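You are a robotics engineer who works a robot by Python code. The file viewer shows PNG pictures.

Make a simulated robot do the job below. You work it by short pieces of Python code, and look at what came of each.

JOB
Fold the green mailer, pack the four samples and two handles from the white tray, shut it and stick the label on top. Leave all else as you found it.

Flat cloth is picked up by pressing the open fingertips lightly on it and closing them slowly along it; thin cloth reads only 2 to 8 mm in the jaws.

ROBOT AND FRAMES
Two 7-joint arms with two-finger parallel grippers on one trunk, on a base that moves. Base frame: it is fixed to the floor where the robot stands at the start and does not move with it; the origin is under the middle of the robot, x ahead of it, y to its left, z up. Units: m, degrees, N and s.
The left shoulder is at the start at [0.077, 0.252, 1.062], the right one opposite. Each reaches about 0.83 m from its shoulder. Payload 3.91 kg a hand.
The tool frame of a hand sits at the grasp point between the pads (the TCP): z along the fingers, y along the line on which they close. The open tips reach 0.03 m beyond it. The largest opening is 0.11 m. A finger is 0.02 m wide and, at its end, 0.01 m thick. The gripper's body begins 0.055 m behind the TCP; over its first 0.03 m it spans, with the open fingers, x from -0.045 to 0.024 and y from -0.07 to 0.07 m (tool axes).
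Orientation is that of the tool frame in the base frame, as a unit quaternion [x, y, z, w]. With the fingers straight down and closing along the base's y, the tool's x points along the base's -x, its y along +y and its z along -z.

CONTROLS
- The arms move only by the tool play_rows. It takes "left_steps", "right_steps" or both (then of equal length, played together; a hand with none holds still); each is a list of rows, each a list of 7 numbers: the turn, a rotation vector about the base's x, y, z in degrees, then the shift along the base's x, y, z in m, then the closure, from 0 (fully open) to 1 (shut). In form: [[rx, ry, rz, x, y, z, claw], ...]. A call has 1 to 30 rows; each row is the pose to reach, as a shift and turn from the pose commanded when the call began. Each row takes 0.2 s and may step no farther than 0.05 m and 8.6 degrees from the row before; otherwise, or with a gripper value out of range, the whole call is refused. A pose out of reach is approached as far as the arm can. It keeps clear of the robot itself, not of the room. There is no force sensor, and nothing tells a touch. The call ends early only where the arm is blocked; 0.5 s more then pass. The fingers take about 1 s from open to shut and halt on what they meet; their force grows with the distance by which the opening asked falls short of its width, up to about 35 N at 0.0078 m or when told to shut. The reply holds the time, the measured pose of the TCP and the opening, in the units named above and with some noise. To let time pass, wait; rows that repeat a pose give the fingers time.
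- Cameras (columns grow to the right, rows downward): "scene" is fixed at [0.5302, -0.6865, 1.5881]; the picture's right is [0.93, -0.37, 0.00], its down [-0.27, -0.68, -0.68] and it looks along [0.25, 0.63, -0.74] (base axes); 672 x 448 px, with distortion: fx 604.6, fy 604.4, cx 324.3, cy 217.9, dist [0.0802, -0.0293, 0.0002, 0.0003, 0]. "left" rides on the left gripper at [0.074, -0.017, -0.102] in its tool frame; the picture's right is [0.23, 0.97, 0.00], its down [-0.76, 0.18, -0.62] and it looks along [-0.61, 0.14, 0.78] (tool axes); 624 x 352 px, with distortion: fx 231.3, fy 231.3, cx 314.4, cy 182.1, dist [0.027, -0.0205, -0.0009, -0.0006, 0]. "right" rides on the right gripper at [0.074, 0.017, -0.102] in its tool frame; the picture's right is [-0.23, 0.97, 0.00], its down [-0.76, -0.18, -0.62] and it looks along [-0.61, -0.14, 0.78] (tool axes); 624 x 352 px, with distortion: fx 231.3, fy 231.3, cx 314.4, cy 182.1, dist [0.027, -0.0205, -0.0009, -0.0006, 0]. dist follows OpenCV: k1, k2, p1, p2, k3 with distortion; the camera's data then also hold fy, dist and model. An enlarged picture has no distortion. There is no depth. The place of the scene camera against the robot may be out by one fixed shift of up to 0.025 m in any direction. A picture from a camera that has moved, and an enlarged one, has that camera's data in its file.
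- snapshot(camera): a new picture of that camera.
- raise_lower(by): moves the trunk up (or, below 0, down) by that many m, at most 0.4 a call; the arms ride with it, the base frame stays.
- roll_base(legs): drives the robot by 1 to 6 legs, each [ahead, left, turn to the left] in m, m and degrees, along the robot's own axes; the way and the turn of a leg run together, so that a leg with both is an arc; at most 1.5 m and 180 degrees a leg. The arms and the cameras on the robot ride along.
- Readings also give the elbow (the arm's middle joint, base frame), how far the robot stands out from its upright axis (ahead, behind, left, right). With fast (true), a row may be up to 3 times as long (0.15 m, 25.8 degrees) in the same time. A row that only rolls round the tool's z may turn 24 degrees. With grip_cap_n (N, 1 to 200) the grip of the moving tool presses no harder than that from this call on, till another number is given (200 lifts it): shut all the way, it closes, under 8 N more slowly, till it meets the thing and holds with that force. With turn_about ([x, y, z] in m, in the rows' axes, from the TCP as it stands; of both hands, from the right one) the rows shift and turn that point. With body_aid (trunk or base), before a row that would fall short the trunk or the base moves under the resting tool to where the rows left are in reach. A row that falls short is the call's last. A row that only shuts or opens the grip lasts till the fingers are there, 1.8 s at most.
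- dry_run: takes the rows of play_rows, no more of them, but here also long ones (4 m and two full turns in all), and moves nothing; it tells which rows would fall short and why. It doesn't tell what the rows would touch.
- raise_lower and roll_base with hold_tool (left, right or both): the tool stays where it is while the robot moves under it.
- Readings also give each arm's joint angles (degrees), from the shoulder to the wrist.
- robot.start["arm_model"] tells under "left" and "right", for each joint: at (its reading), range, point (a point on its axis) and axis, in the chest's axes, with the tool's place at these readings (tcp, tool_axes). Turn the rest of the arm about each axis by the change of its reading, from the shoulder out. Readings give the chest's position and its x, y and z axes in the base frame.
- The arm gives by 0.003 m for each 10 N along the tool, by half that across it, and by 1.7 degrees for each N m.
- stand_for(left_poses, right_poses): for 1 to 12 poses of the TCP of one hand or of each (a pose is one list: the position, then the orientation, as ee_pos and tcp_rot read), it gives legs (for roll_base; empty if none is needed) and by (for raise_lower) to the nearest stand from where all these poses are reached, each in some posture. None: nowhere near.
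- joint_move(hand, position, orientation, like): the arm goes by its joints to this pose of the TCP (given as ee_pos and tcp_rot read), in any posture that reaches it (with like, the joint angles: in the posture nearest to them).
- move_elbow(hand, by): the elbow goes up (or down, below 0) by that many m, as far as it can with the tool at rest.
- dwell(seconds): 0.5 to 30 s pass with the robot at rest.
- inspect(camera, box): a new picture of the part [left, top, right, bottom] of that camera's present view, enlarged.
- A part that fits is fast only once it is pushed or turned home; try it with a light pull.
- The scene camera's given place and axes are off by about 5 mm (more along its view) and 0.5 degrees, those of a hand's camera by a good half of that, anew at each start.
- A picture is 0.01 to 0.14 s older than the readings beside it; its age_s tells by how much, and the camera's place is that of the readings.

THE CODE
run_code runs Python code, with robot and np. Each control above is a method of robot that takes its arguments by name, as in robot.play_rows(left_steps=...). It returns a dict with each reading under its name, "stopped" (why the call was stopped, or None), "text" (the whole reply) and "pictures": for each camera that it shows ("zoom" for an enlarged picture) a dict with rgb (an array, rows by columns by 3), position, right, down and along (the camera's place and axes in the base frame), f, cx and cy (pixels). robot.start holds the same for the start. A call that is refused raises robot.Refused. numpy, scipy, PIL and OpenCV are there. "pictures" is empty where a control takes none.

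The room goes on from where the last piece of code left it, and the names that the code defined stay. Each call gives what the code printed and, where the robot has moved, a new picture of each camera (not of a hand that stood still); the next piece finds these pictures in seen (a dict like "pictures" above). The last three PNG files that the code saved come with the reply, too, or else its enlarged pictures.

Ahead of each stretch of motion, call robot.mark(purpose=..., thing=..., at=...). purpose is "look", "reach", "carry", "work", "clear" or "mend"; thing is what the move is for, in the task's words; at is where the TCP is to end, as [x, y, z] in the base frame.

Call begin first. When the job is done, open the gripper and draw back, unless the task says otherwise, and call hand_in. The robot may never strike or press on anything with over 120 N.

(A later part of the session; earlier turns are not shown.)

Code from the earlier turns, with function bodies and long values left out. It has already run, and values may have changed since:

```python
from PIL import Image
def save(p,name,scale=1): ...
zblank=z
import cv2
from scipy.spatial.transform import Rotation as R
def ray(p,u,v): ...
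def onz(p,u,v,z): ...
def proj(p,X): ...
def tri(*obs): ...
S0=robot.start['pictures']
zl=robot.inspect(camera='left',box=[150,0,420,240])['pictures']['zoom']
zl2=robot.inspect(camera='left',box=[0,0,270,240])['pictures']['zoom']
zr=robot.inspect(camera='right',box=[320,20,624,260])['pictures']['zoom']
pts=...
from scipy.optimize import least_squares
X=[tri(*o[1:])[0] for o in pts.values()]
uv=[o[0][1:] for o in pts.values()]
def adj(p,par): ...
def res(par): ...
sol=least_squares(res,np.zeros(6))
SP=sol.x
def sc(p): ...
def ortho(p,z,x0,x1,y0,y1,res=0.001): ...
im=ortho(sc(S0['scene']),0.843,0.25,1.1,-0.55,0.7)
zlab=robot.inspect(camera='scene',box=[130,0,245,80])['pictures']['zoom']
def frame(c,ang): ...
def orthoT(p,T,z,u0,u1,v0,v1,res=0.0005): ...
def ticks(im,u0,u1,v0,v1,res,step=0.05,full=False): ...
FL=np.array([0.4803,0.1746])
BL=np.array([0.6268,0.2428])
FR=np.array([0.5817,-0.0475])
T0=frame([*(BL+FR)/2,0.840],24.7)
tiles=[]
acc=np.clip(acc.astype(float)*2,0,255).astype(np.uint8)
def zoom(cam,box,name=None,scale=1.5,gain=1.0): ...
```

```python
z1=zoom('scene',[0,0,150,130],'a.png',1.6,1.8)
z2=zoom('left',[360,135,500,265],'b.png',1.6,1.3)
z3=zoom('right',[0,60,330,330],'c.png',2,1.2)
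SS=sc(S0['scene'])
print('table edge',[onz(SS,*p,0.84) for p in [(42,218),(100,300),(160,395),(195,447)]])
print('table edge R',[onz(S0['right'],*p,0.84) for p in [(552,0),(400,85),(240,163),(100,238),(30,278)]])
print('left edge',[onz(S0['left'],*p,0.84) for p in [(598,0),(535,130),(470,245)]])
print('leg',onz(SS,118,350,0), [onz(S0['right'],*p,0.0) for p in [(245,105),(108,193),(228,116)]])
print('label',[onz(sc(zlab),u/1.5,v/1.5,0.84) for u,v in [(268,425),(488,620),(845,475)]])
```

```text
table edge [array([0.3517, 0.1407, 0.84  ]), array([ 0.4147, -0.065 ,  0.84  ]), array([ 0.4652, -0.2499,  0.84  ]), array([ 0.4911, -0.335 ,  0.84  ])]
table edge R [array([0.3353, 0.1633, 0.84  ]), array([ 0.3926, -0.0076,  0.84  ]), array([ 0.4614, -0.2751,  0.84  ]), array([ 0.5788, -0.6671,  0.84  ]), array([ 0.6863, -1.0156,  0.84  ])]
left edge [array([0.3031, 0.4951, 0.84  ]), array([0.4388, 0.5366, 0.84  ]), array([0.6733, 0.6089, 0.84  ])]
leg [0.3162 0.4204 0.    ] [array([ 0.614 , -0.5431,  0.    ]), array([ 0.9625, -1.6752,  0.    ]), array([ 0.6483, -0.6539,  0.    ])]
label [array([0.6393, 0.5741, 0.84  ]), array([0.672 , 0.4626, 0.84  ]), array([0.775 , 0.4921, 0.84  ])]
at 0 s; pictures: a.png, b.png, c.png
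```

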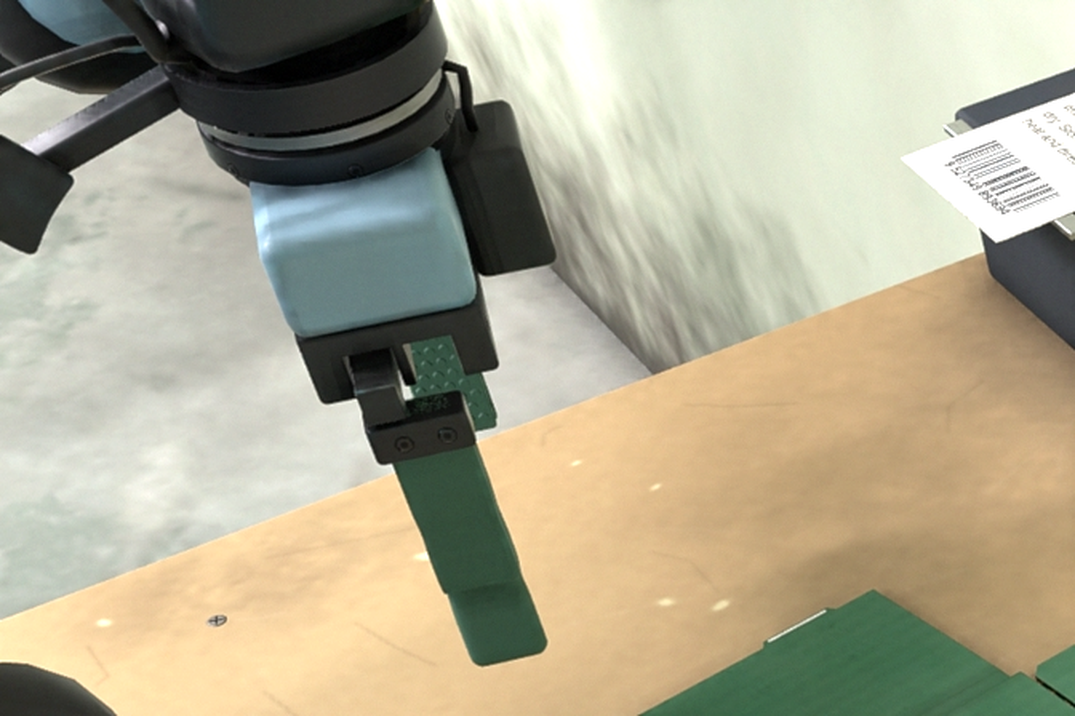

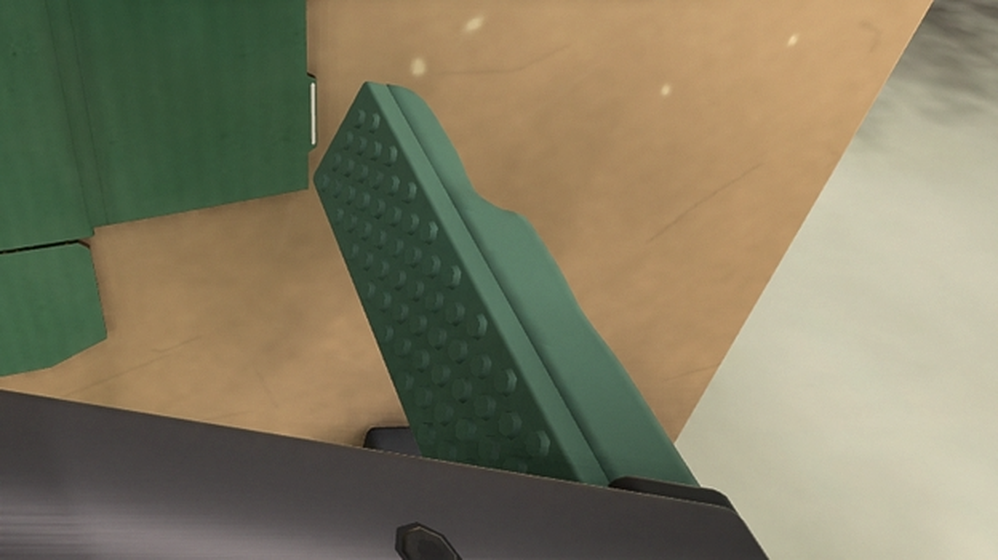

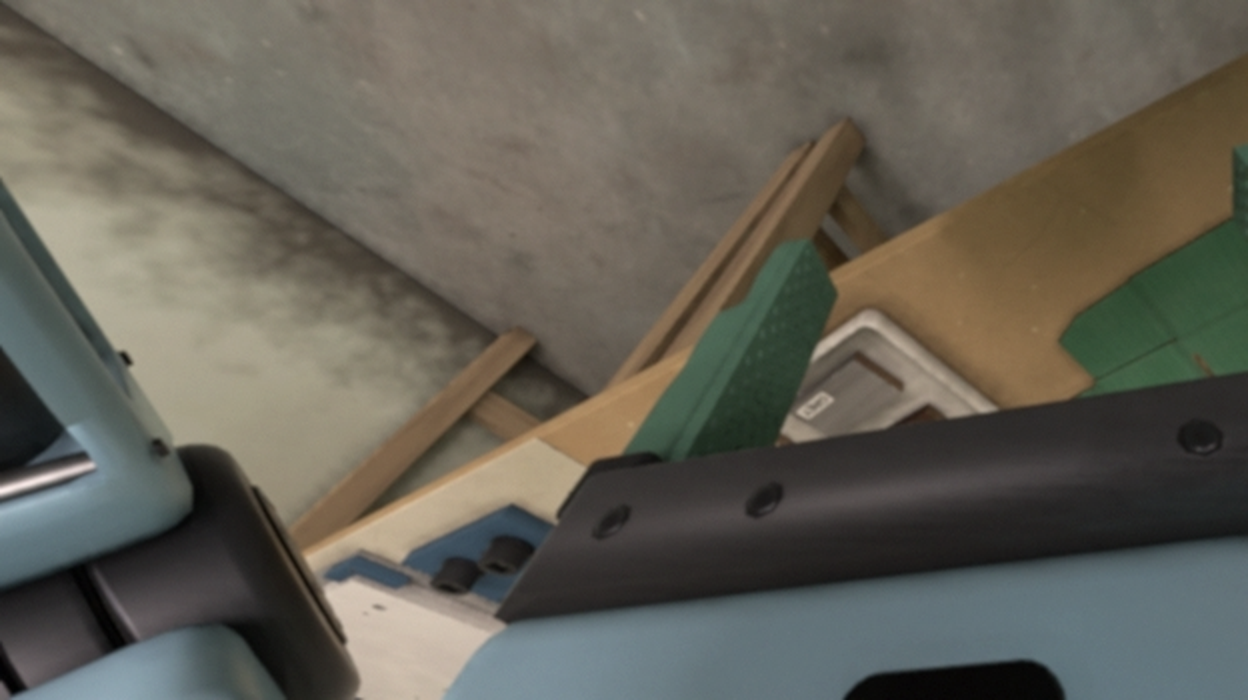

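```python
from scipy.spatial.transform import Slerp
AM=robot.start['arm_model']
ST={k:v for k,v in robot.start.items() if k not in('pictures','arm_model','text')}
def fk(h,q,st=None,full=False):
    st=st or ST; m=AM[h]
    Rm=np.eye(3); t=np.zeros(3); P=[];A=[]
    for i in range(7):
        p=np.array(m['point'][i]); a=np.array(m['axis'][i]); a=a/np.linalg.norm(a)
        P.append(Rm@p+t); A.append(Rm@a)
        Ri=R.from_rotvec(a*np.radians(q[i]-m['at'][i])).as_matrix()
        t=Rm@(p-Ri@p)+t; Rm=Rm@Ri
    C=np.array(st['chest axes']).T; c=np.array(st['chest position'])
    pos=C@(Rm@np.array(m['tcp'])+t)+c; rot=C@Rm@np.array(m['tool_axes']).T
    if full: return pos,rot,np.array(P)@C.T+c,np.array(A)@C.T
    return pos,rot
def ik(h,pos,rot,q0,st=None,w=0.0004):
    lo,hi=np.array(AM[h]['range']).T; mid=(lo+hi)/2; q0=np.clip(np.array(q0,float),lo+.1,hi-.1)
    def f(q):
        p,r=fk(h,q,st); 
        return np.r_[(p-pos)*100,R.from_matrix(r@rot.T).as_rotvec()*30,(q-q0)*w,0.08*((q-mid)/(hi-lo)*2)**4]
    s=least_squares(f,q0,bounds=(lo,hi)); p,r=fk(h,s.x,st)
    return s.x,np.linalg.norm(p-pos),np.degrees(R.from_matrix(r@rot.T).magnitude())
print(fk('left',ST['left_joint angles'],full=True)[::2])
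def Rz(a): return R.from_euler('z',a,degrees=True).as_matrix()
def Ry(a): return R.from_euler('y',a,degrees=True).as_matrix()
def Rx(a): return R.from_euler('x',a,degrees=True).as_matrix()
DOWN=np.diag([1.,-1,-1])   # camera on the far side (phi=0)
def ori(phi=0,fwd=0,left=0):
    # fingers down, camera azimuth phi; then fingers lean to point forward (+u) by fwd, to the left (+v) by left
    return Rx(left)@Ry(-fwd)@Rz(phi)@DOWN
def W(T,p,Rb=None):
    P=T[:3,:3]@(np.array(p,float)/1000)+T[:3,3]
    return P if Rb is None else (P,T[:3,:3]@Rb)
def tip(T,p,Rb,off=(0,0,30)):
    # pose that puts tool point off (mm) at box point p (mm)
    return W(T,np.array(p,float)-Rb@np.array(off,float),Rb)
T1=frame(W(T0,[-100,25,0]),24.7)
tests=[('right','hold0',tip(T0,[-40,-20,3],ori(0,45),(-10,0,30))),
('right','hold1',tip(T1,[-40,-20,3],ori(0,45),(-10,0,30))),
('left','wing',tip(T1,[240,177,0],ori(0,0,-3),(0,-55,30))),
('left','wing60',tip(T1,[235,177,60],ori(0,0,-60),(0,-55,30))),
('left','wing90',tip(T1,[79,140,160],Ry(-90)@ori(0,0,-70))),
('left','wing125',tip(T1,[-13,140,131],Ry(-125)@ori(0,0,-70))),
('left','side',tip(T1,[0,276,0],ori(0,0,-3),(0,-55,30))),
('left','pinch',tip(T1,[0,120,20],ori(0,15,0))),
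('right','side',tip(T1,[0,-276,0],ori(0,0,3),(0,55,30))),
('right','pinch',tip(T1,[0,-120,20],ori(0,15,0))),
('right','front',tip(T1,[-152,-70,0],ori(90,3,0),(0,55,30))),
('left','holdL',tip(T1,[0,90,3],ori(-90,0,-30))),
('right','holdR',tip(T1,[0,-90,3],ori(90,0,30))),
]
for h,n,(p,r) in tests:
    q,e,er=ik(h,p,r,[90,40,-50,90,-70,80,0]); print(h,n,p,q.round(),round(e,4),round(er,1),'elbow',fk(h,q,full=True)[2][3])
```

```text
(array([0.445 , 0.241 , 1.0175]), array([[0.0765, 0.1816, 1.0617],
       [0.0765, 0.2516, 1.0617],
       [0.1415, 0.3274, 1.0618],
       [0.3134, 0.4869, 1.0754],
       [0.3733, 0.4173, 1.1216],
       [0.445 , 0.2409, 1.2075],
       [0.445 , 0.2409, 1.1525]]))
right hold0 [0.5634 0.0569 0.8713] [ 116.   14.  -93.  103. -140.   70.   73.] 0.0 0.0 elbow [ 0.4042 -0.305   1.0235]
right hold1 [0.4621 0.0378 0.8713] [ 118.   17.  -97.  123. -143.   81.   88.] 0.0 0.0 elbow [ 0.4029 -0.3189  1.0355]
left wing [0.6693 0.2912 0.8728] [123.  32. -91.  57. -87.  87.  50.] 0.0 0.0 elbow [0.3742 0.4032 1.0639]
left wing60 [0.6431 0.3362 0.9626] [ 98.  56. -51.  73. -59.  68.  31.] 0.0 0.0 elbow [0.2736 0.5128 0.9942]
left wing90 [0.4951 0.2601 1.    ] [ 38.  38.  12. 130. -95.  48. -24.] 0.0 0.0 elbow [0.1303 0.4598 0.806 ]
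left wing125 [0.4132 0.2224 0.9651] [  67.   89.  -66.  140. -103.  -31.  -46.] 0.0 0.0 elbow [0.1063 0.5836 1.0396]
left side [0.4099 0.2809 0.8728] [117.  67. -84. 129. -91.  89.  86.] 0.0 0.0 elbow [0.2341 0.546  1.05  ]
left pinch [0.4458 0.1844 0.889 ] [ 129.   45.  -95.  128. -101.   91.  108.] 0.0 0.0 elbow [0.3328 0.4643 1.0885]
right side [ 0.596  -0.1237  0.8728] [124.  24. -93.  77. -85.  87.  28.] 0.0 0.0 elbow [ 0.3924 -0.3607  1.072 ]
right pinch [ 0.546  -0.0337  0.889 ] [ 123.   21.  -89.   97. -101.   81.   52.] 0.0 0.0 elbow [ 0.3976 -0.3447  1.0675]
right front [ 0.3428 -0.0721  0.8671] [126.  28. -95. 133. -92.  85.  -9.] 0.0 0.0 elbow [ 0.3849 -0.3797  1.0804]
left holdL [0.4591 0.174  0.869 ] [ 96.  58. -65. 126. -99.  70.  -1.] 0.0 0.0 elbow [0.26   0.5202 0.9854]
right holdR [ 0.5468 -0.0168  0.869 ] [112.  21. -79.  79. -75.  79. -59.] 0.0 0.0 elbow [ 0.394  -0.3433  1.0109]
at 0 s; pictures: none, as the robot has not moved
```

```python
CMD={h:[np.array(ST[h+'_ee_pos']),R.from_quat(ST[h+'_tcp_rot']).as_matrix(),0.0] for h in('left','right')}
def claw(w): return float(np.clip(1-w/110.0,0,1))
def ang(a,b): return np.degrees(R.from_matrix(a@b.T).magnitude())
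class Path:
    def __init__(s,h): s.h=h; s.rows=[]; s.cur=[CMD[h][0].copy(),CMD[h][1].copy(),CMD[h][2]]
    def add(s,p,r,c): s.rows.append((np.array(p,float),np.array(r),float(c))); s.cur=[np.array(p,float),np.array(r),float(c)]; return s
    def to(s,pose,w=None,v=40,a=8.0,n=None):
        p,r=pose; p0,r0,c0=s.cur; r=r0 if r is None else r; c=c0 if w is None else claw(w)
        n=n or max(1,int(np.ceil(max(np.linalg.norm(p-p0)*1000/v,ang(r,r0)/a,abs(c-c0)/0.25)-1e-6)))
        rv=R.from_matrix(r@r0.T).as_rotvec()
        for i in range(1,n+1):
            t=i/n; s.add(p0+(p-p0)*t,R.from_rotvec(rv*t).as_matrix()@r0,c0+(c-c0)*t)
        return s
    def curve(s,fn,v=40,a=8.0,n=None):
        # fn(t)->(pos,rot[,width]) for t in 0..1, resampled to the step limits
        ts=np.linspace(0,1,201); Q=[fn(t) for t in ts]
        d=[max(np.linalg.norm(Q[i+1][0]-Q[i][0])*1000/v,ang(Q[i+1][1],Q[i][1])/a,(abs(Q[i+1][2]-Q[i][2])/25 if len(Q[i])>2 else 0),1e-9) for i in range(200)]
        cum=np.r_[0,np.cumsum(d)]; n=n or int(np.ceil(cum[-1]))
        for k in range(1,n+1):
            q=fn(float(np.interp(cum[-1]*k/n,cum,ts))); s.add(q[0],q[1],claw(q[2]) if len(q)>2 else s.cur[2])
        return s
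    def wait(s,n=1):
        for _ in range(n): s.add(*s.cur)
        return s
def torows(base,rows):
    out=[];prev=np.zeros(3)
    for p,r,c in rows:
        rv=np.degrees(R.from_matrix(r@base[1].T).as_rotvec()); m=np.linalg.norm(rv)
        if m>1e-6:
            alt=rv*(m-360)/m
            if np.linalg.norm(alt-prev)<np.linalg.norm(rv-prev): rv=alt
        prev=rv; out.append([*map(float,rv),*map(float,p-base[0]),float(c)])
    return out
def upd(r):
    for k,v in r.items():
        if k not in('pictures','text'): ST[k]=v
def meas(h): return np.array(ST[h+'_ee_pos']),R.from_quat(ST[h+'_tcp_rot']).as_matrix()
def B(T,P): return T[:3,:3].T@(np.array(P)-T[:3,3])*1000
TB=T0
def rep():
    for h in('left','right'):
        p,r=meas(h); d=TB[:3,:3].T@(p-CMD[h][0])*1000; dr=TB[:3,:3].T@np.degrees(R.from_matrix(r@CMD[h][1].T).as_rotvec())
        print(h,'tcp(box)',B(TB,p).round(1),'dev mm',d.round(1),'deg',dr.round(2),'w',round(ST[h+'_grip_width']*1000,1),'q',np.round(ST[h+'_joint angles']))
LAST={}
def play(*paths,dry=False,quiet=False,**kw):
    n=max(len(p.rows) for p in paths)
    full={p.h:p.rows+[tuple(p.cur)]*(n-len(p.rows)) for p in paths}
    if dry:
        k=int(np.ceil(n/30)); idx=sorted(set(list(range(k-1,n,k))+[n-1]))[-30:]
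        r=robot.dry_run(**{h+'_steps':torows(CMD[h],[full[h][i] for i in idx]) for h in full}); print(n,'rows:',r['text'][:900]); return r
    k=int(np.ceil(n/30)); m=int(np.ceil(n/k))
    for i in range(0,n,m):
        r=robot.play_rows(**{h+'_steps':torows(CMD[h],full[h][i:i+m]) for h in full},**kw); upd(r); LAST['r']=r
        if r['stopped']:
            print('STOPPED',r['stopped']); print(r['text']); rep(); LAST['plan']=full; raise RuntimeError('stopped')
        for h in full: CMD[h]=[x.copy() if hasattr(x,'copy') else x for x in full[h][min(i+m,n)-1]]
    if not quiet: rep()
    return r
def mark(purpose,thing,path):
    robot.mark(purpose=purpose,thing=thing,at=[round(float(x),4) for x in (path.cur[0] if isinstance(path,Path) else path)])
def sm(t): t=np.clip(t,0,1); return t*t*(3-2*t)
def bez(P,t):
    P=[np.array(p,float) for p in P]
    while len(P)>1: P=[a*(1-t)+b*t for a,b in zip(P[:-1],P[1:])]
    return P[0]
pR0=CMD['right'][0].copy()
hov=tip(T0,[-40,-20,15],ori(0,45),(-10,0,30))
def fR(t):
    return bez([pR0,pR0*0.3+hov[0]*0.7+[0,0,0.08],hov[0]],t), T0[:3,:3]@ori((180-24.7)*(1-t),45*t*t)
PR=Path('right').curve(fR,v=35,a=8.2).to(tip(T0,[-40,-20,1],ori(0,45),(-10,0,30)),v=4)
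r=play(PR,dry=True); print(r.keys())
```

```text
24 rows: every row is in reach
dict_keys(['stopped', 'text', 'every row is in reach', 'pictures'])
at 0 s; pictures: scene
```

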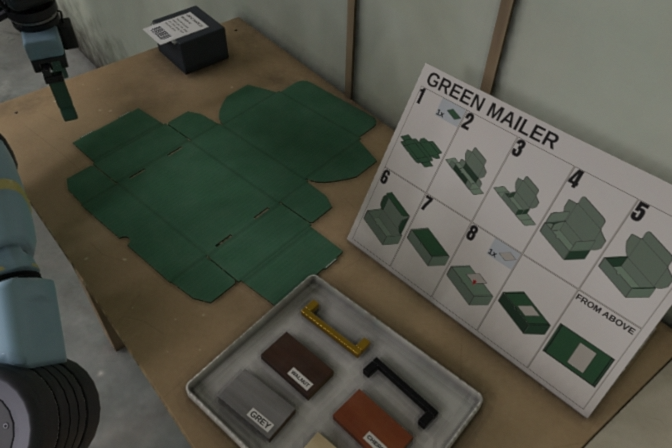

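```python
ZT=[zoom('scene',b) for b in ([200,355,340,448],[245,290,385,383],[320,350,467,448],[180,270,490,448])]
ZCARD=zoom('scene',[340,50,672,420])
mark('reach','green mailer',PR)
r=play(PR); print(r['text'])
```

```text
left tcp(box) [-85.2 197.8 179.6] dev mm [-0.5  0.2  0.2] deg [0. 0. 0.] w 109.9 q [ 122.   50.  -63.  115.  -78.  114. -112.]
right tcp(box) [-54.7 -19.1  31.3] dev mm [-0.6  0.9  2. ] deg [-0.06 -0.29  0.06] w 109.8 q [ 120.   14.  -98.  103. -138.   66.   77.]
t: 5.2
left_ee_pos: [0.4442, 0.2418, 1.0196]
left_tcp_rot: [0.001, 1.0, 0.0, 0.001]
left_grip_width: 0.1099
left_joint angles: [122.1, 49.5, -63.1, 114.8, -78.2, 114.2, -112.1]
left_elbow: [0.3143, 0.4875, 1.0776]
right_ee_pos: [0.5625, 0.0574, 0.8713]
right_tcp_rot: [0.901, 0.198, 0.376, -0.082]
right_grip_width: 0.1098
right_joint angles: [120.3, 13.9, -98.0, 102.6, -138.0, 66.4, 77.1]
right_elbow: [0.4052, -0.2999, 1.0534]
right joints allow a turn about the tool's z of: [130.0, -180.0]
trunk travel left (down, up): [-0.325, 0.189]
robot x, y, heading: [0.0003, -0.0007, 0.1]
stands out: [0.616, 0.312, 0.563, 0.359]
chest position: [0.0597, 0.0008, 1.074]
chest axes: [[0.8466, 0.0001, -0.5323], [-0.0001, 1.0, 0.0], [0.5323, 0.0, 0.8466]]
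at 5 s; pictures: scene, right, 031_zoom.png, 032_zoom.png, 033_zoom.png
```

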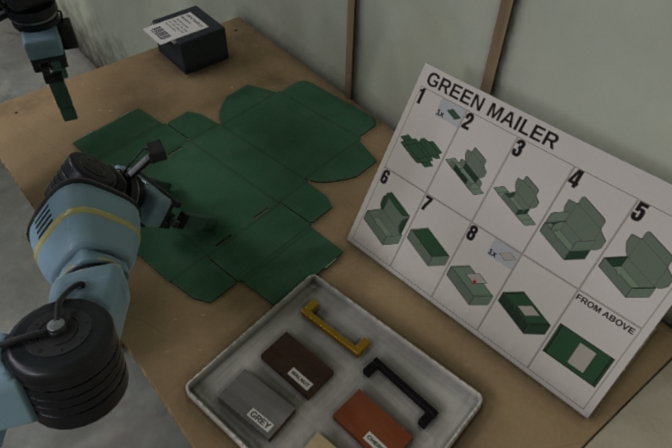

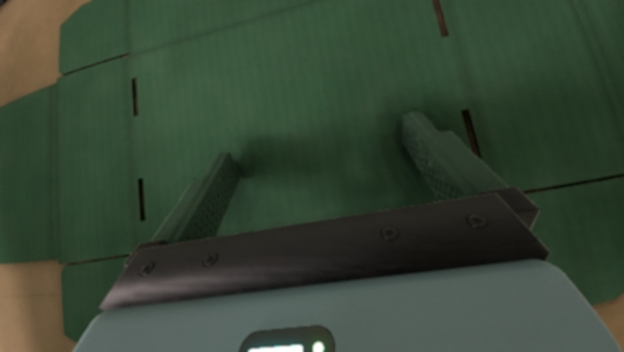

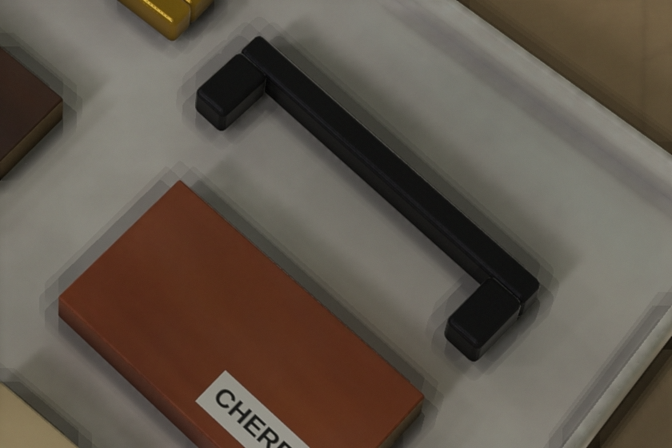

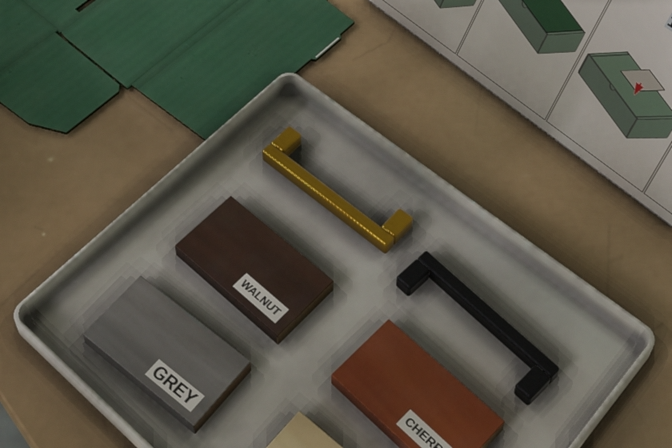

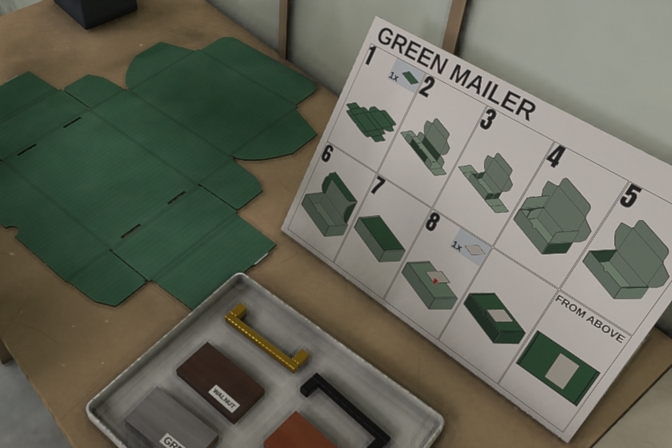

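```python
TH=2.6; ZM=1.5
def H(axis,pt,a):
    M=np.eye(4); Rm=R.from_rotvec(np.array(axis,float)*np.radians(a)).as_matrix(); pt=np.array([*pt,ZM],float); M[:3,:3]=Rm; M[:3,3]=pt-Rm@pt; return M
A0=dict(front=0,back=0,lid=0,tuck=0,wingL=0,wingR=0,efL=0,efR=0,ebL=0,ebR=0,sideL=0,sideR=0,s1L=0,s1R=0,s2L=0,s2R=0)
def frames(A):
    A={**A0,**A}; F={'base':np.eye(4)}
    F['front']=H([0,1,0],[-79,0],A['front']); F['back']=H([0,-1,0],[79,0],A['back'])
    F['lid']=F['back']@H([0,-1,0],[152,0],A['lid']); F['tuck']=F['lid']@H([0,-1,0],[306,0],A['tuck'])
    for S,s in(('L',1),('R',-1)):
        F['wing'+S]=F['lid']@H([s,0,0],[0,s*112.5],A['wing'+S])
        F['ef'+S]=F['front']@H([s,0,0],[0,s*120.5],A['ef'+S]); F['eb'+S]=F['back']@H([s,0,0],[0,s*120.5],A['eb'+S])
        F['side'+S]=H([s,0,0],[0,s*123.5],A['side'+S]); F['s1'+S]=F['side'+S]@H([s,0,0],[0,s*197.5],A['s1'+S]); F['s2'+S]=F['s1'+S]@H([s,0,0],[0,s*203.5],A['s2'+S])
    return F
POLY={'base':[[(-79,-123.5),(79,-123.5),(79,123.5),(-79,123.5)]]+[[(a*25.5,s*115.5),(a*58,s*115.5),(a*58,s*119.8),(a*25.5,s*119.8)] for a in(1,-1) for s in(1,-1)],
'front':[[(-79,-120.5),(-152.5,-120.5),(-152.5,-11),(-145,-8),(-141.5,0),(-145,8),(-152.5,11),(-152.5,120.5),(-79,120.5)]],
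'back':[[(79,-120.5),(152,-120.5),(152,120.5),(79,120.5)]],
'lid':[[(152,-112.5),(306,-112.5),(306,112.5),(152,112.5)]],
'tuck':[[(306,-108),(353,-108),(367,-102),(373,-88),(373,88),(367,102),(353,108),(306,108)]]}
for S,s in(('L',1),('R',-1)):
    POLY['wing'+S]=[[(u,s*v) for u,v in[(154,112.5),(157,123),(163,134),(172,145),(184,155.5),(200,166),(220,176.5),(277,176.5),(299.5,112.5)]]]
    e=[(82,120.5),(82,191),(86,195.5),(133.5,195.5),(146.5,170),(150,120.5)]
    POLY['ef'+S]=[[(-u,s*v) for u,v in e]]; POLY['eb'+S]=[[(u,s*v) for u,v in e]]
    POLY['side'+S]=[[(u,s*v) for u,v in[(-80.5,123.5),(-80.5,197.5),(80.5,197.5),(80.5,123.5)]]]
    POLY['s1'+S]=[[(u,s*v) for u,v in[(-76.5,197.5),(-76.5,203.5),(76.5,203.5),(76.5,197.5)]]]
    POLY['s2'+S]=[[(u,s*v) for u,v in[(-76.5,203.5),(-73.5,275.3),(-57,275.3),(-55,279),(-29,279),(-27,275.3),(27,275.3),(29,279),(55,279),(57,275.3),(73.5,275.3),(76.5,203.5)]]]
def pp(F,name,uv,dz=0):
    uv=np.atleast_2d(np.array(uv,float)); P=np.c_[uv,np.full(len(uv),ZM+dz)]; return P@F[name][:3,:3].T+F[name][:3,3]
def toW(T,P): return np.array(P)/1000@T[:3,:3].T+T[:3,3]
def dens(poly,step=6):
    out=[]
    for a,b in zip(poly,poly[1:]+poly[:1]):
        n=max(1,int(np.linalg.norm(np.subtract(a,b))/step)); out+=list(np.linspace(a,b,n,endpoint=False))
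    return np.array(out)
def overlay(p,T,A,name,scale=2,gain=1.5,only=None,dz=1.3,extra=None):
    im=np.clip(np.asarray(p['rgb']).astype(float)*gain,0,255).astype(np.uint8); im=cv2.resize(im,None,fx=scale,fy=scale,interpolation=cv2.INTER_CUBIC)
    F=frames(A); sets=[]
    for k,pl in POLY.items():
        if only is not None and k not in only: continue
        for poly in pl: sets.append((toW(T,pp(F,k,dens(poly,4),dz)),(255,60,255)))
    if extra is not None: sets.append((np.atleast_2d(extra),(255,255,0)))
    for X,col in sets:
        d=X-p['position']; zc=d@p['along']; ok=(zc>0.02)&(np.linalg.norm(d,axis=1)<zc*1.95)
        if ok.any():
            for q in (proj(p,X[ok])+0.5)*scale-0.5: cv2.circle(im,(int(round(q[0])),int(round(q[1]))),1,col,-1)
    Image.fromarray(im).save(name)
overlay(seen['right'],T0,{},'a.png'); overlay(sc(seen['scene']),T0,{},'b.png')
T1=frame(W(T0,[-100,30,0]),24.7)
pL0=CMD['left'][0].copy()
hovL=tip(T1,[245,187,25],ori(0,0,-3),(0,-55,30))
def fL(t): return bez([pL0,(pL0+hovL[0])/2+[0,0.03,0.06],hovL[0]],t), T1[:3,:3]@ori(-(180+24.7)*(1-t),0,-3*t)
PL=Path('left').curve(fL,v=35,a=8.3)
PR=Path('right').to(tip(T0,[-40,-20,0],ori(0,45),(-10,0,30)),n=1)
PR.curve(lambda t:tip(T0,[-40-100*sm(t),-20+30*sm(t),0],ori(0,45),(-10,0,30)),v=10)
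play(PL,PR,dry=True); print(len(PL.rows),len(PR.rows))
```

```text
25 rows: every row is in reach
25 12
at 5 s; pictures: scene, a.png, b.png
```

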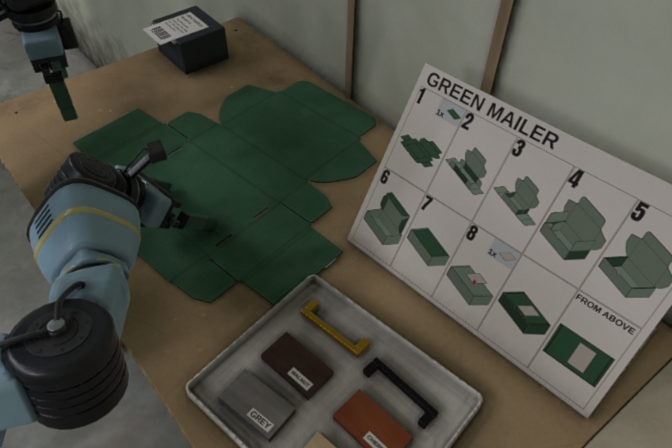

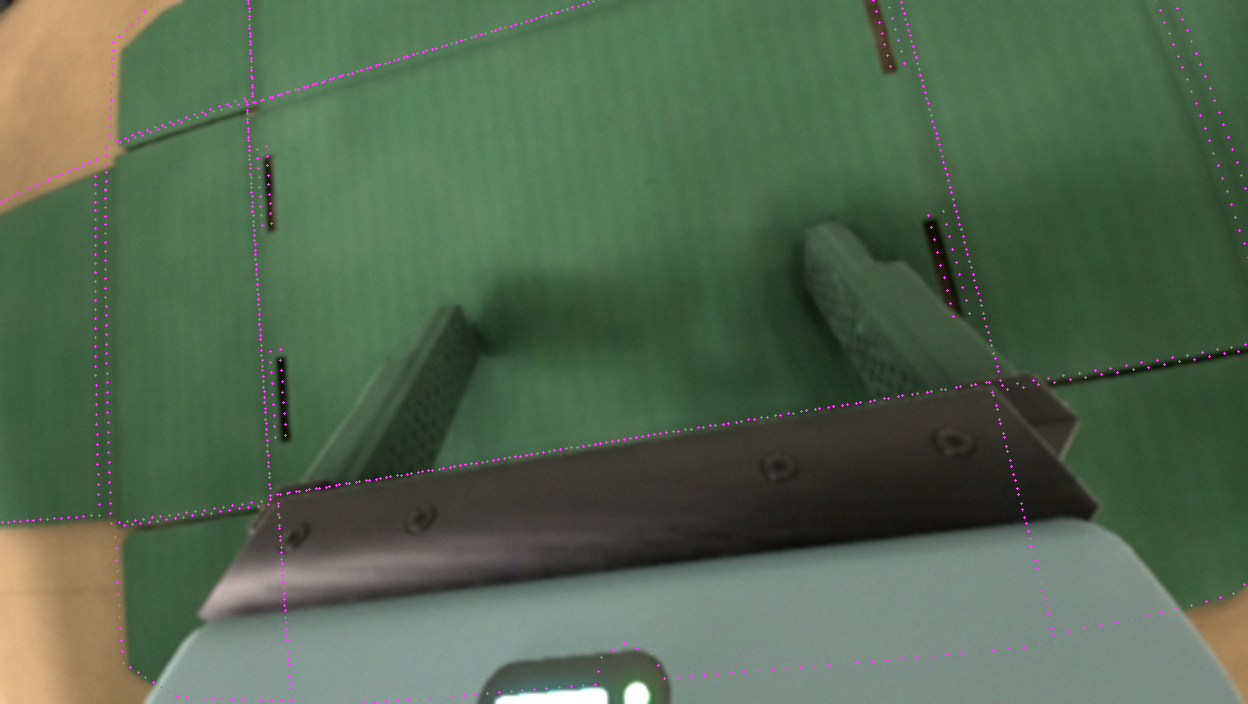

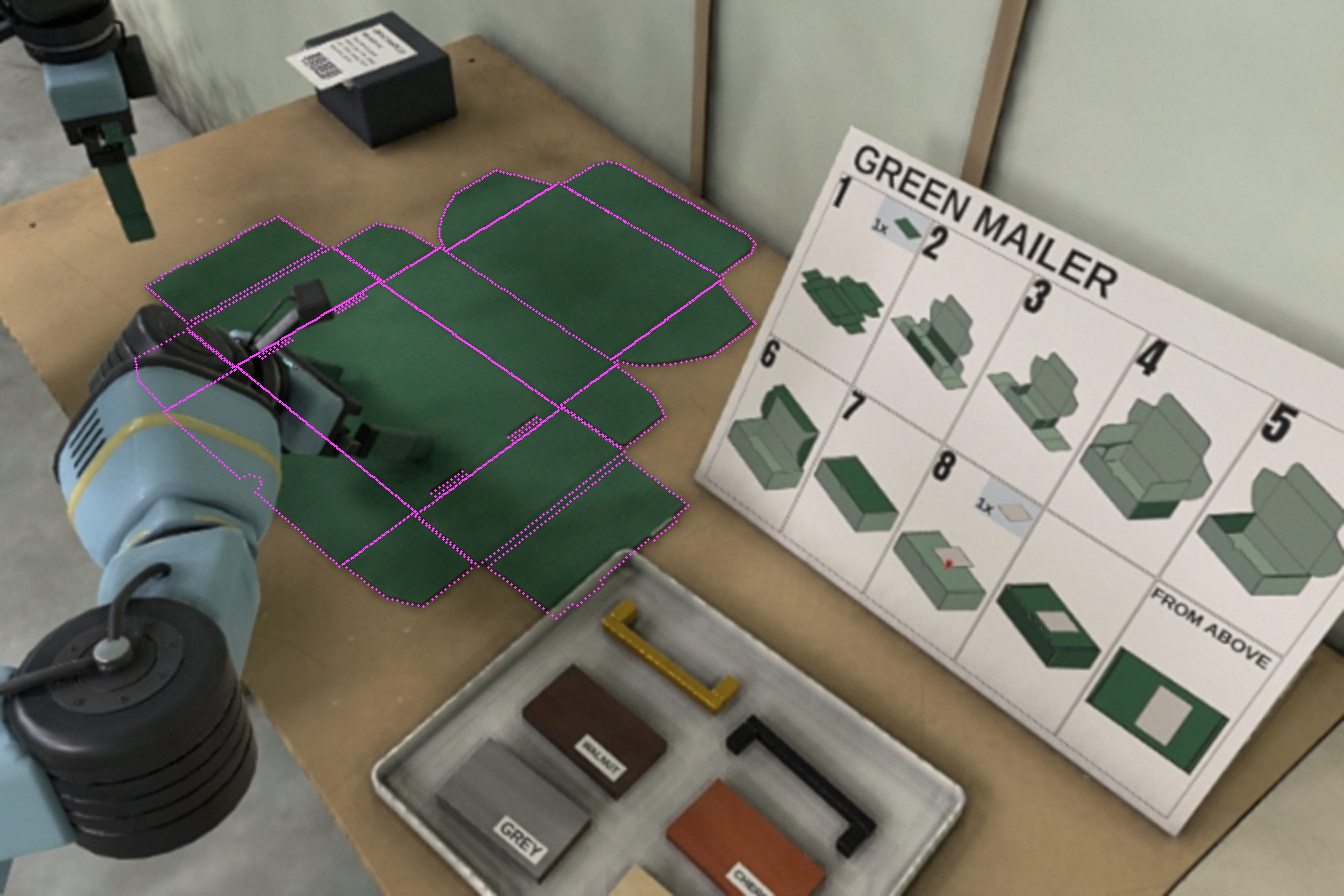

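```python
za=zoom('right',[0,0,300,280],'a.png',2,1.6)
zb=zoom('right',[330,0,624,210],'b.png',2,1.6)
zc=zoom('scene',[30,70,110,130],'c.png',1.5,1.8)
```

```text
at 5 s; pictures: a.png, b.png, c.png
```

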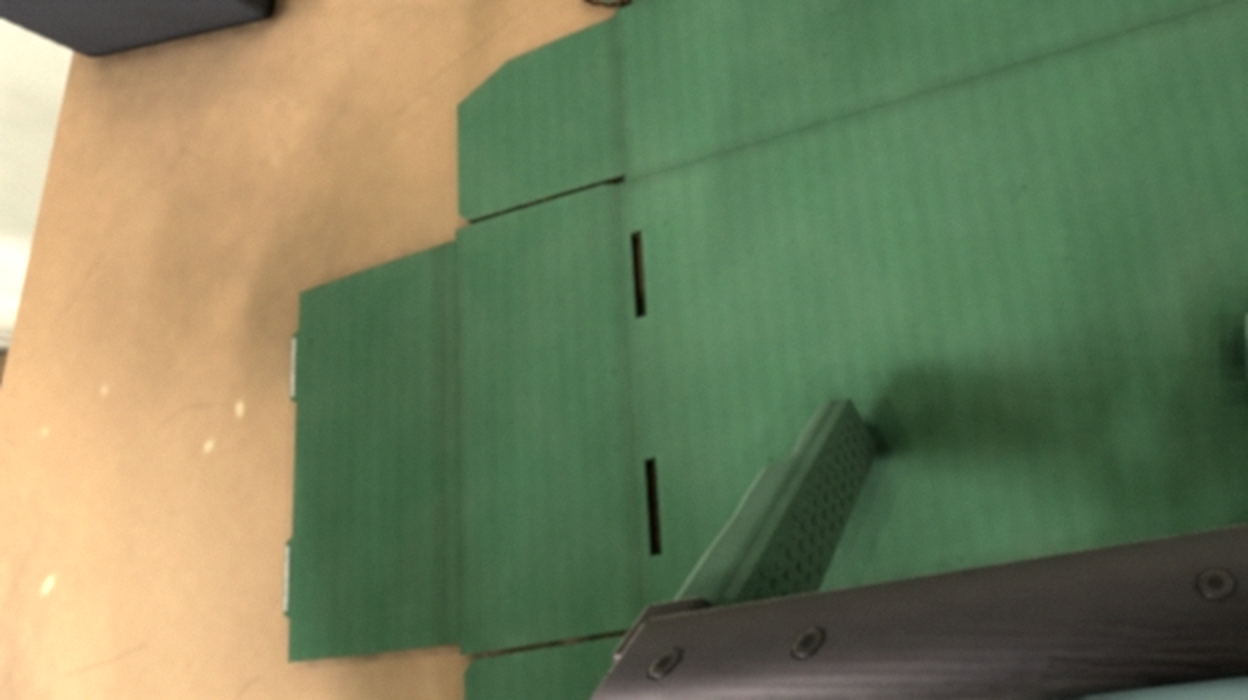

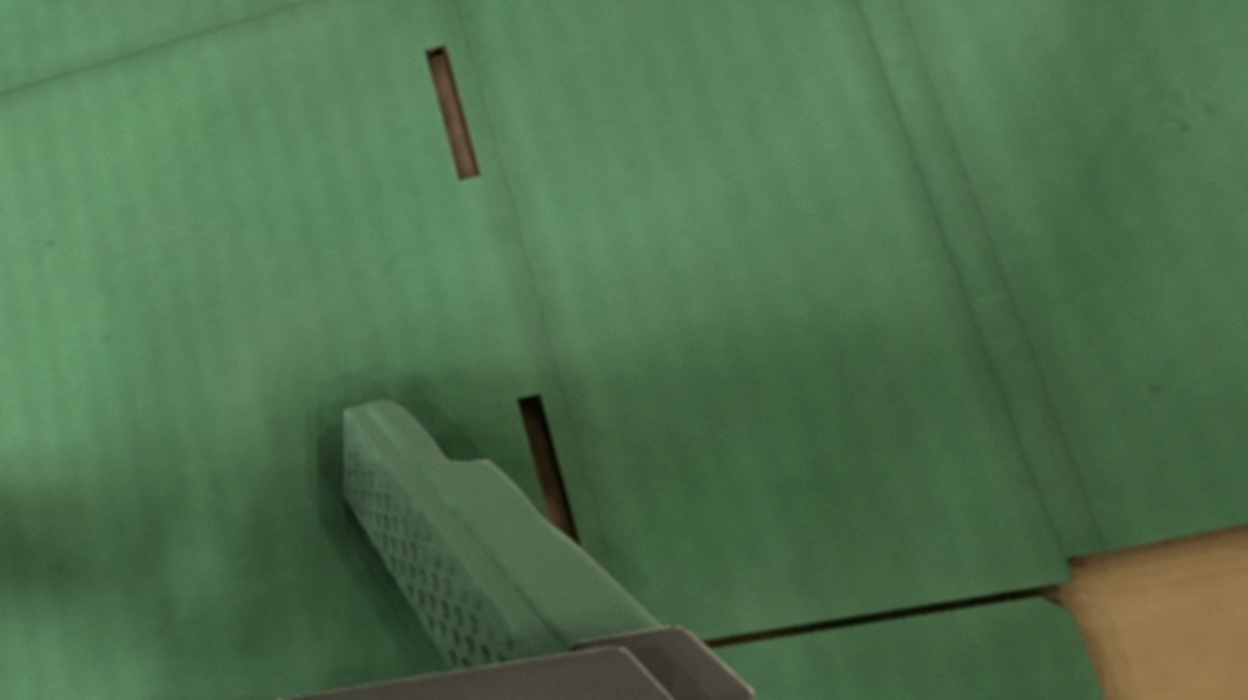

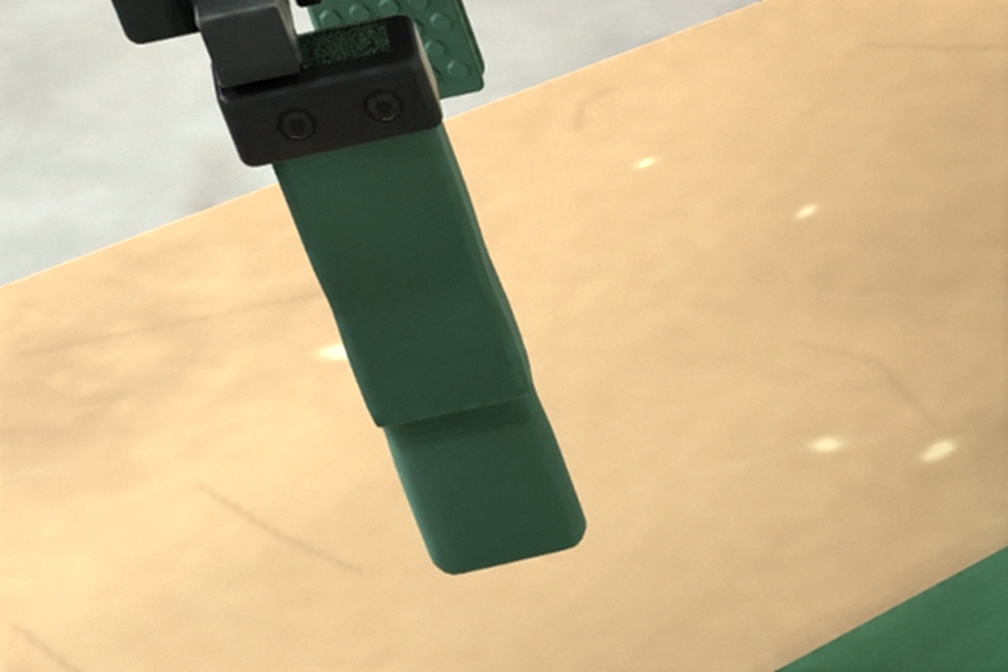

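```python
def camfix(p,par,kind):
    # hand cameras: error fixed in the camera's own axes
    q=dict(p); M=np.stack([p['right'],p['down'],p['along']],1)
    if kind=='scene': return adj(p,par)
    M2=M@R.from_rotvec(par[3:6]).as_matrix(); q['position']=np.array(p['position'])+M@par[:3]
    q['right'],q['down'],q['along']=M2.T; return q
OBS=[] # (cam, picture, kind, point, px, sigma)
def ob(cam,p,s,lst,kind='flat0',sig=1.0):
    for pt,(u,v) in lst: OBS.append((cam,p,kind,np.array(pt,float),(np.array([u,v])+0.5)/s-0.5,sig))
sl=117.6
ob('left',zl,1.5,[((-73.5,275.3),(684,168)),((73.5,275.3),(688,390)),((-58,sl),(404,254)),((-25.5,sl),(423,304)),((25.5,sl),(449,372)),((58,sl),(462,408)),((-80.5,120.5),(396,213)),((80.5,120.5),(476,431)),((-133.5,195.5),(508,67)),((133.5,195.5),(585,467))])
ob('left',zl2,1.5,[((-80.5,-120.5),(396,311)),((-133.5,-195.5),(225,255)),((-58,-sl),(429,340)),((-25.5,-sl),(463,377))])
ob('right',zr,1.5,[((-73.5,275.3),(839,87)),((73.5,275.3),(818,260)),((-58,sl),(552,253)),((-25.5,sl),(558,282)),((25.5,sl),(569,325)),((58,sl),(574,350)),((-133.5,-195.5),(154,383)),((-133.5,195.5),(673,89))])
ob('right',za,2,[((-73.5,275.3),(289,661)),((73.5,275.3),(301,293)),((-58,sl),(656,554)),((-25.5,sl),(650,459)),((25.5,sl),(641,316)),((58,sl),(636,232)),((80.5,120.5),(624,179)),((133.5,195.5),(458,105)),((146.5,170),(508,61))])
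ob('right',zb,2,[((58,-sl),(435,48)),((25.5,-sl),(470,177)),((-25.5,-sl),(529,397)),((-80.5,-197.5),(1072,581))])
def o2s(px,py): return proj(sc(S0['scene']),W(T0,[420-py*0.5,320-px*0.5,3]))[0]
ob('scene',S0['scene'],1,[(pt,o2s(*q)) for pt,q in [((-73.5,275.3),(89,989)),((73.5,275.3),(89,695)),((-58,sl),(404,957)),((58,sl),(404,725)),((58,-sl),(872,723)),((-58,-sl),(872,956)),((-133.5,-195.5),(1029,1107)),((133.5,-195.5),(1029,572)),((133.5,195.5),(248,573)),((-133.5,195.5),(248,1109)),((277,176.5),(286,287)),((277,-176.5),(991,285)),((73.5,-275.3),(1188,692))]],sig=0.4)
def toolW(pose,pt): return pose[0]+pose[1]@np.array(pt,float)/1000
PLs=(np.array(robot.start['left_ee_pos']),R.from_quat(robot.start['left_tcp_rot']).as_matrix())
PRn=meas('right')
ob('right',za,2,[(toolW(PRn,(10,-55,30)),(850,399)),(toolW(PRn,(-10,-55,30)),(881,440))],'world',1.5)
ob('right',zb,2,[(toolW(PRn,(10,55,30)),(343,408)),(toolW(PRn,(-10,55,30)),(345,497))],'world',1.5)
ob('left',z2,1.6,[(toolW(PLs,(10,55,30)),(365,81)),(toolW(PLs,(-10,55,30)),(313,178))],'world',1.5)
ob('left',zl,1.5,[(toolW(PLs,(10,-55,30)),(336,251))],'world',2)
ob('scene',zc,1.5,[(toolW(meas('left'),(-10,55,30)),(487,90)),(toolW(meas('left'),(0,-64,30)),(515,560))],'world',4)
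def unpack(x): return {'left':x[0:6],'right':x[6:12],'scene':x[12:18]},x[18:21],x[21],x[22:24]
def resb(x):
    C,pose,z,s=unpack(x); T=frame([pose[0],pose[1],z],pose[2]); out=[]
    for cam,p,kind,pt,px,sig in OBS:
        X=pt if kind=='world' else W(T,[pt[0]*s[0],pt[1]*s[1],0])
        out+=list((proj(camfix(p,C[cam],cam),X)[0]-px)/sig)
    return np.r_[out,x[0:3]/.003,x[3:6]/.005,x[6:9]/.003,x[9:12]/.005,x[12:15]/.013,x[15:18]/.009,(z-0.8433)/0.0007,(s[0]-s[1])/0.01]
x0=np.r_[np.zeros(12),SP,0.6042,0.0976,24.7,0.843,1,1]
sol=least_squares(resb,x0,x_scale='jac'); C,pose,zt,sca=unpack(sol.x)
print({k:(v[:3]*1000,np.degrees(v[3:])) for k,v in C.items()},pose,zt,sca); print(np.round(sol.fun,1))
```

```text
{'left': (array([ 0.7595, -0.8942, -1.6976]), array([ 0.1013, -0.0639, -0.3907])), 'right': (array([-1.4587,  1.8479, -2.1207]), array([ 0.5753, -0.0413, -0.0357])), 'scene': (array([-9.5404,  6.7466,  2.2051]), array([ 0.1536, -0.1629, -0.6809]))} [ 0.6019  0.098  24.945 ] 0.8432367133276996 [1.002  0.9959]
[ 0.6 -0.6  0.3  0.6  0.2 -0.2  0.1  0.1 -0.5 -0.4  0.   0.1 -0.9  0.4 -1.  -0.2 -1.  -0.1  0.3 -0.3  1.4  0.1 -0.1  0.6 -0.6 -0.4 -0.5  0.1  0.6 -0.9 -0.5
 -0.   0.  -1.   0.9 -0.1  0.4 -0.3  1.  -0.6  0.4  1.2  0.8 -0.1 -1.2  1.6 -1.  -1.1  0.1  0.2  0.2 -0.4  0.3  0.2  0.2 -0.2  1.  -0.9 -0.   0.3  1.  -1.
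  0.9  0.7  0.7  0.5  0.4 -0.6 -1.4 -0.4  0.2 -0.   0.5 -0.1  0.   0.   0.2 -0.1  0.3  0.7  0.7  0.5  0.  -0.1 -0.5 -0.2 -0.1  0.4  0.4  0.1  0.4  0.  -0.5
 -0.2 -0.2 -0.2  1.1 -1.   0.2  3.3 -1.7  0.5 -2.3  0.1  0.7 -0.9 -0.7  1.   1.7  0.1 -0.4 -0.3 -1.1 -0.6  0.3 -0.3 -0.6  0.4 -0.2 -1.4 -0.5  0.6 -0.7  2.
 -0.1 -0.1 -0.7  0.5  0.2  0.3 -0.3 -1.3 -0.1  0.6]
at 5 s; pictures: none, as the robot has not moved
```

```python
CAL=C
def fix(cam,p): return camfix(p,CAL[cam],cam)
T0old=T0; T0=frame([pose[0],pose[1],0.8404],pose[2])
T1=frame(W(T0,[-100,30,0]),pose[2]); TB=T1
hovL=tip(T1,[245,186,22],ori(0,0,-3),(0,-55,30))
def fL(t): return bez([pL0,(pL0+hovL[0])/2+[0,0.03,0.06],hovL[0]],t), T1[:3,:3]@ori(-(180+24.9)*(1-t),0,-3*t)
PL=Path('left').curve(fL,v=35,a=8.3)
mark('work','green mailer',PR)
r=play(PL,PR)
overlay(fix('left',robot.snapshot(camera='left')['pictures']['left']),T1,{},'a.png')
overlay(fix('scene',r['pictures']['scene']),T1,{},'b.png')
```

```text
left tcp(box) [244.9 130.5  53.7] dev mm [-0.1 -2.1 -1.1] deg [-0.08 -0.13  0.24] w 109.9 q [125.  34. -92.  59. -86.  88.  50.]
right tcp(box) [-50.7 -21.2  29.3] dev mm [ 1.5 -0.5  1.4] deg [-0.05 -0.4  -0.05] w 109.7 q [ 120.   15. -100.  123. -143.   80.   91.]
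Traceback (most recent call last):
  File "code15", line 12, in <module>
    overlay(fix('scene',r['pictures']['scene']),T1,{},'b.png')
                        ~~~~~~~~~~~~~^^^^^^^^^
KeyError: 'scene'
at 11 s; pictures: scene, right, left, a.png
```

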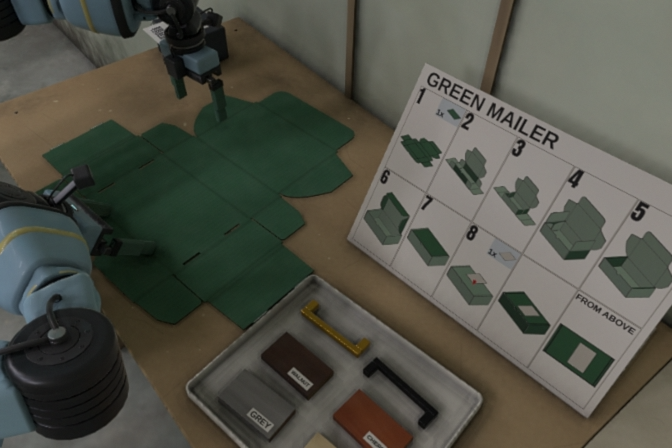

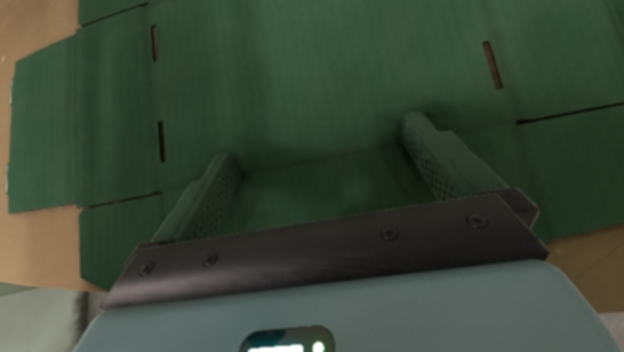

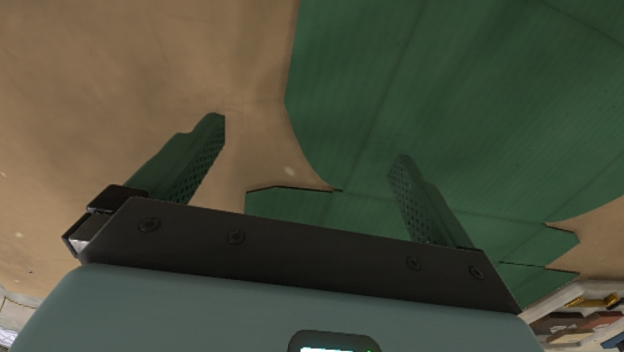

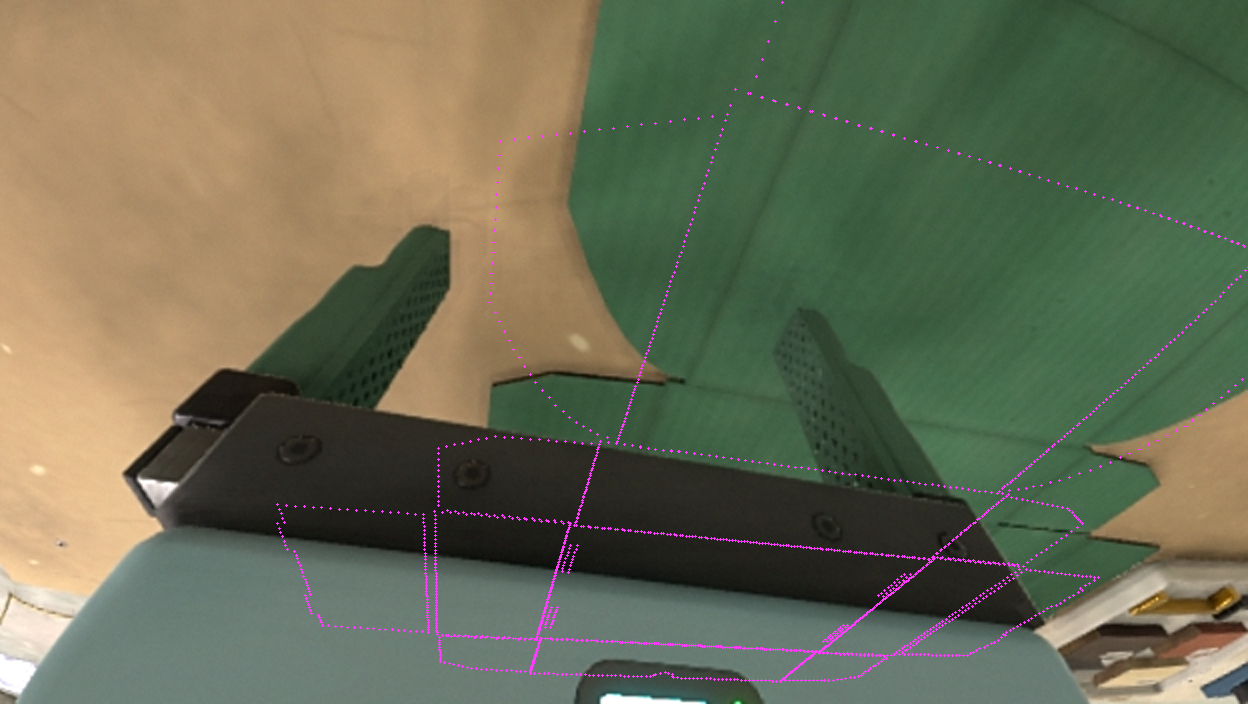

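```python
def snap(cam):
    r=robot.snapshot(camera=cam); upd(r); return r['pictures'][cam]
r=robot.snapshot(camera='right'); print(r['text']); upd(r); rep()
za2=zoom('right',[0,0,300,280],'a.png',2,1.6)
zb2=zoom('right',[330,0,624,210],'b.png',2,1.6)
zl3=zoom('left',[170,40,460,240],'c.png',2,1.6)
```

```text
taken
left tcp(box) [244.9 130.5  53.7] dev mm [-0.1 -2.1 -1.1] deg [-0.08 -0.13  0.24] w 109.9 q [125.  34. -92.  59. -86.  88.  50.]
right tcp(box) [-50.7 -21.2  29.3] dev mm [ 1.5 -0.5  1.4] deg [-0.05 -0.4  -0.05] w 109.7 q [ 120.   15. -100.  123. -143.   80.   91.]
at 11 s; pictures: a.png, b.png, c.png
```

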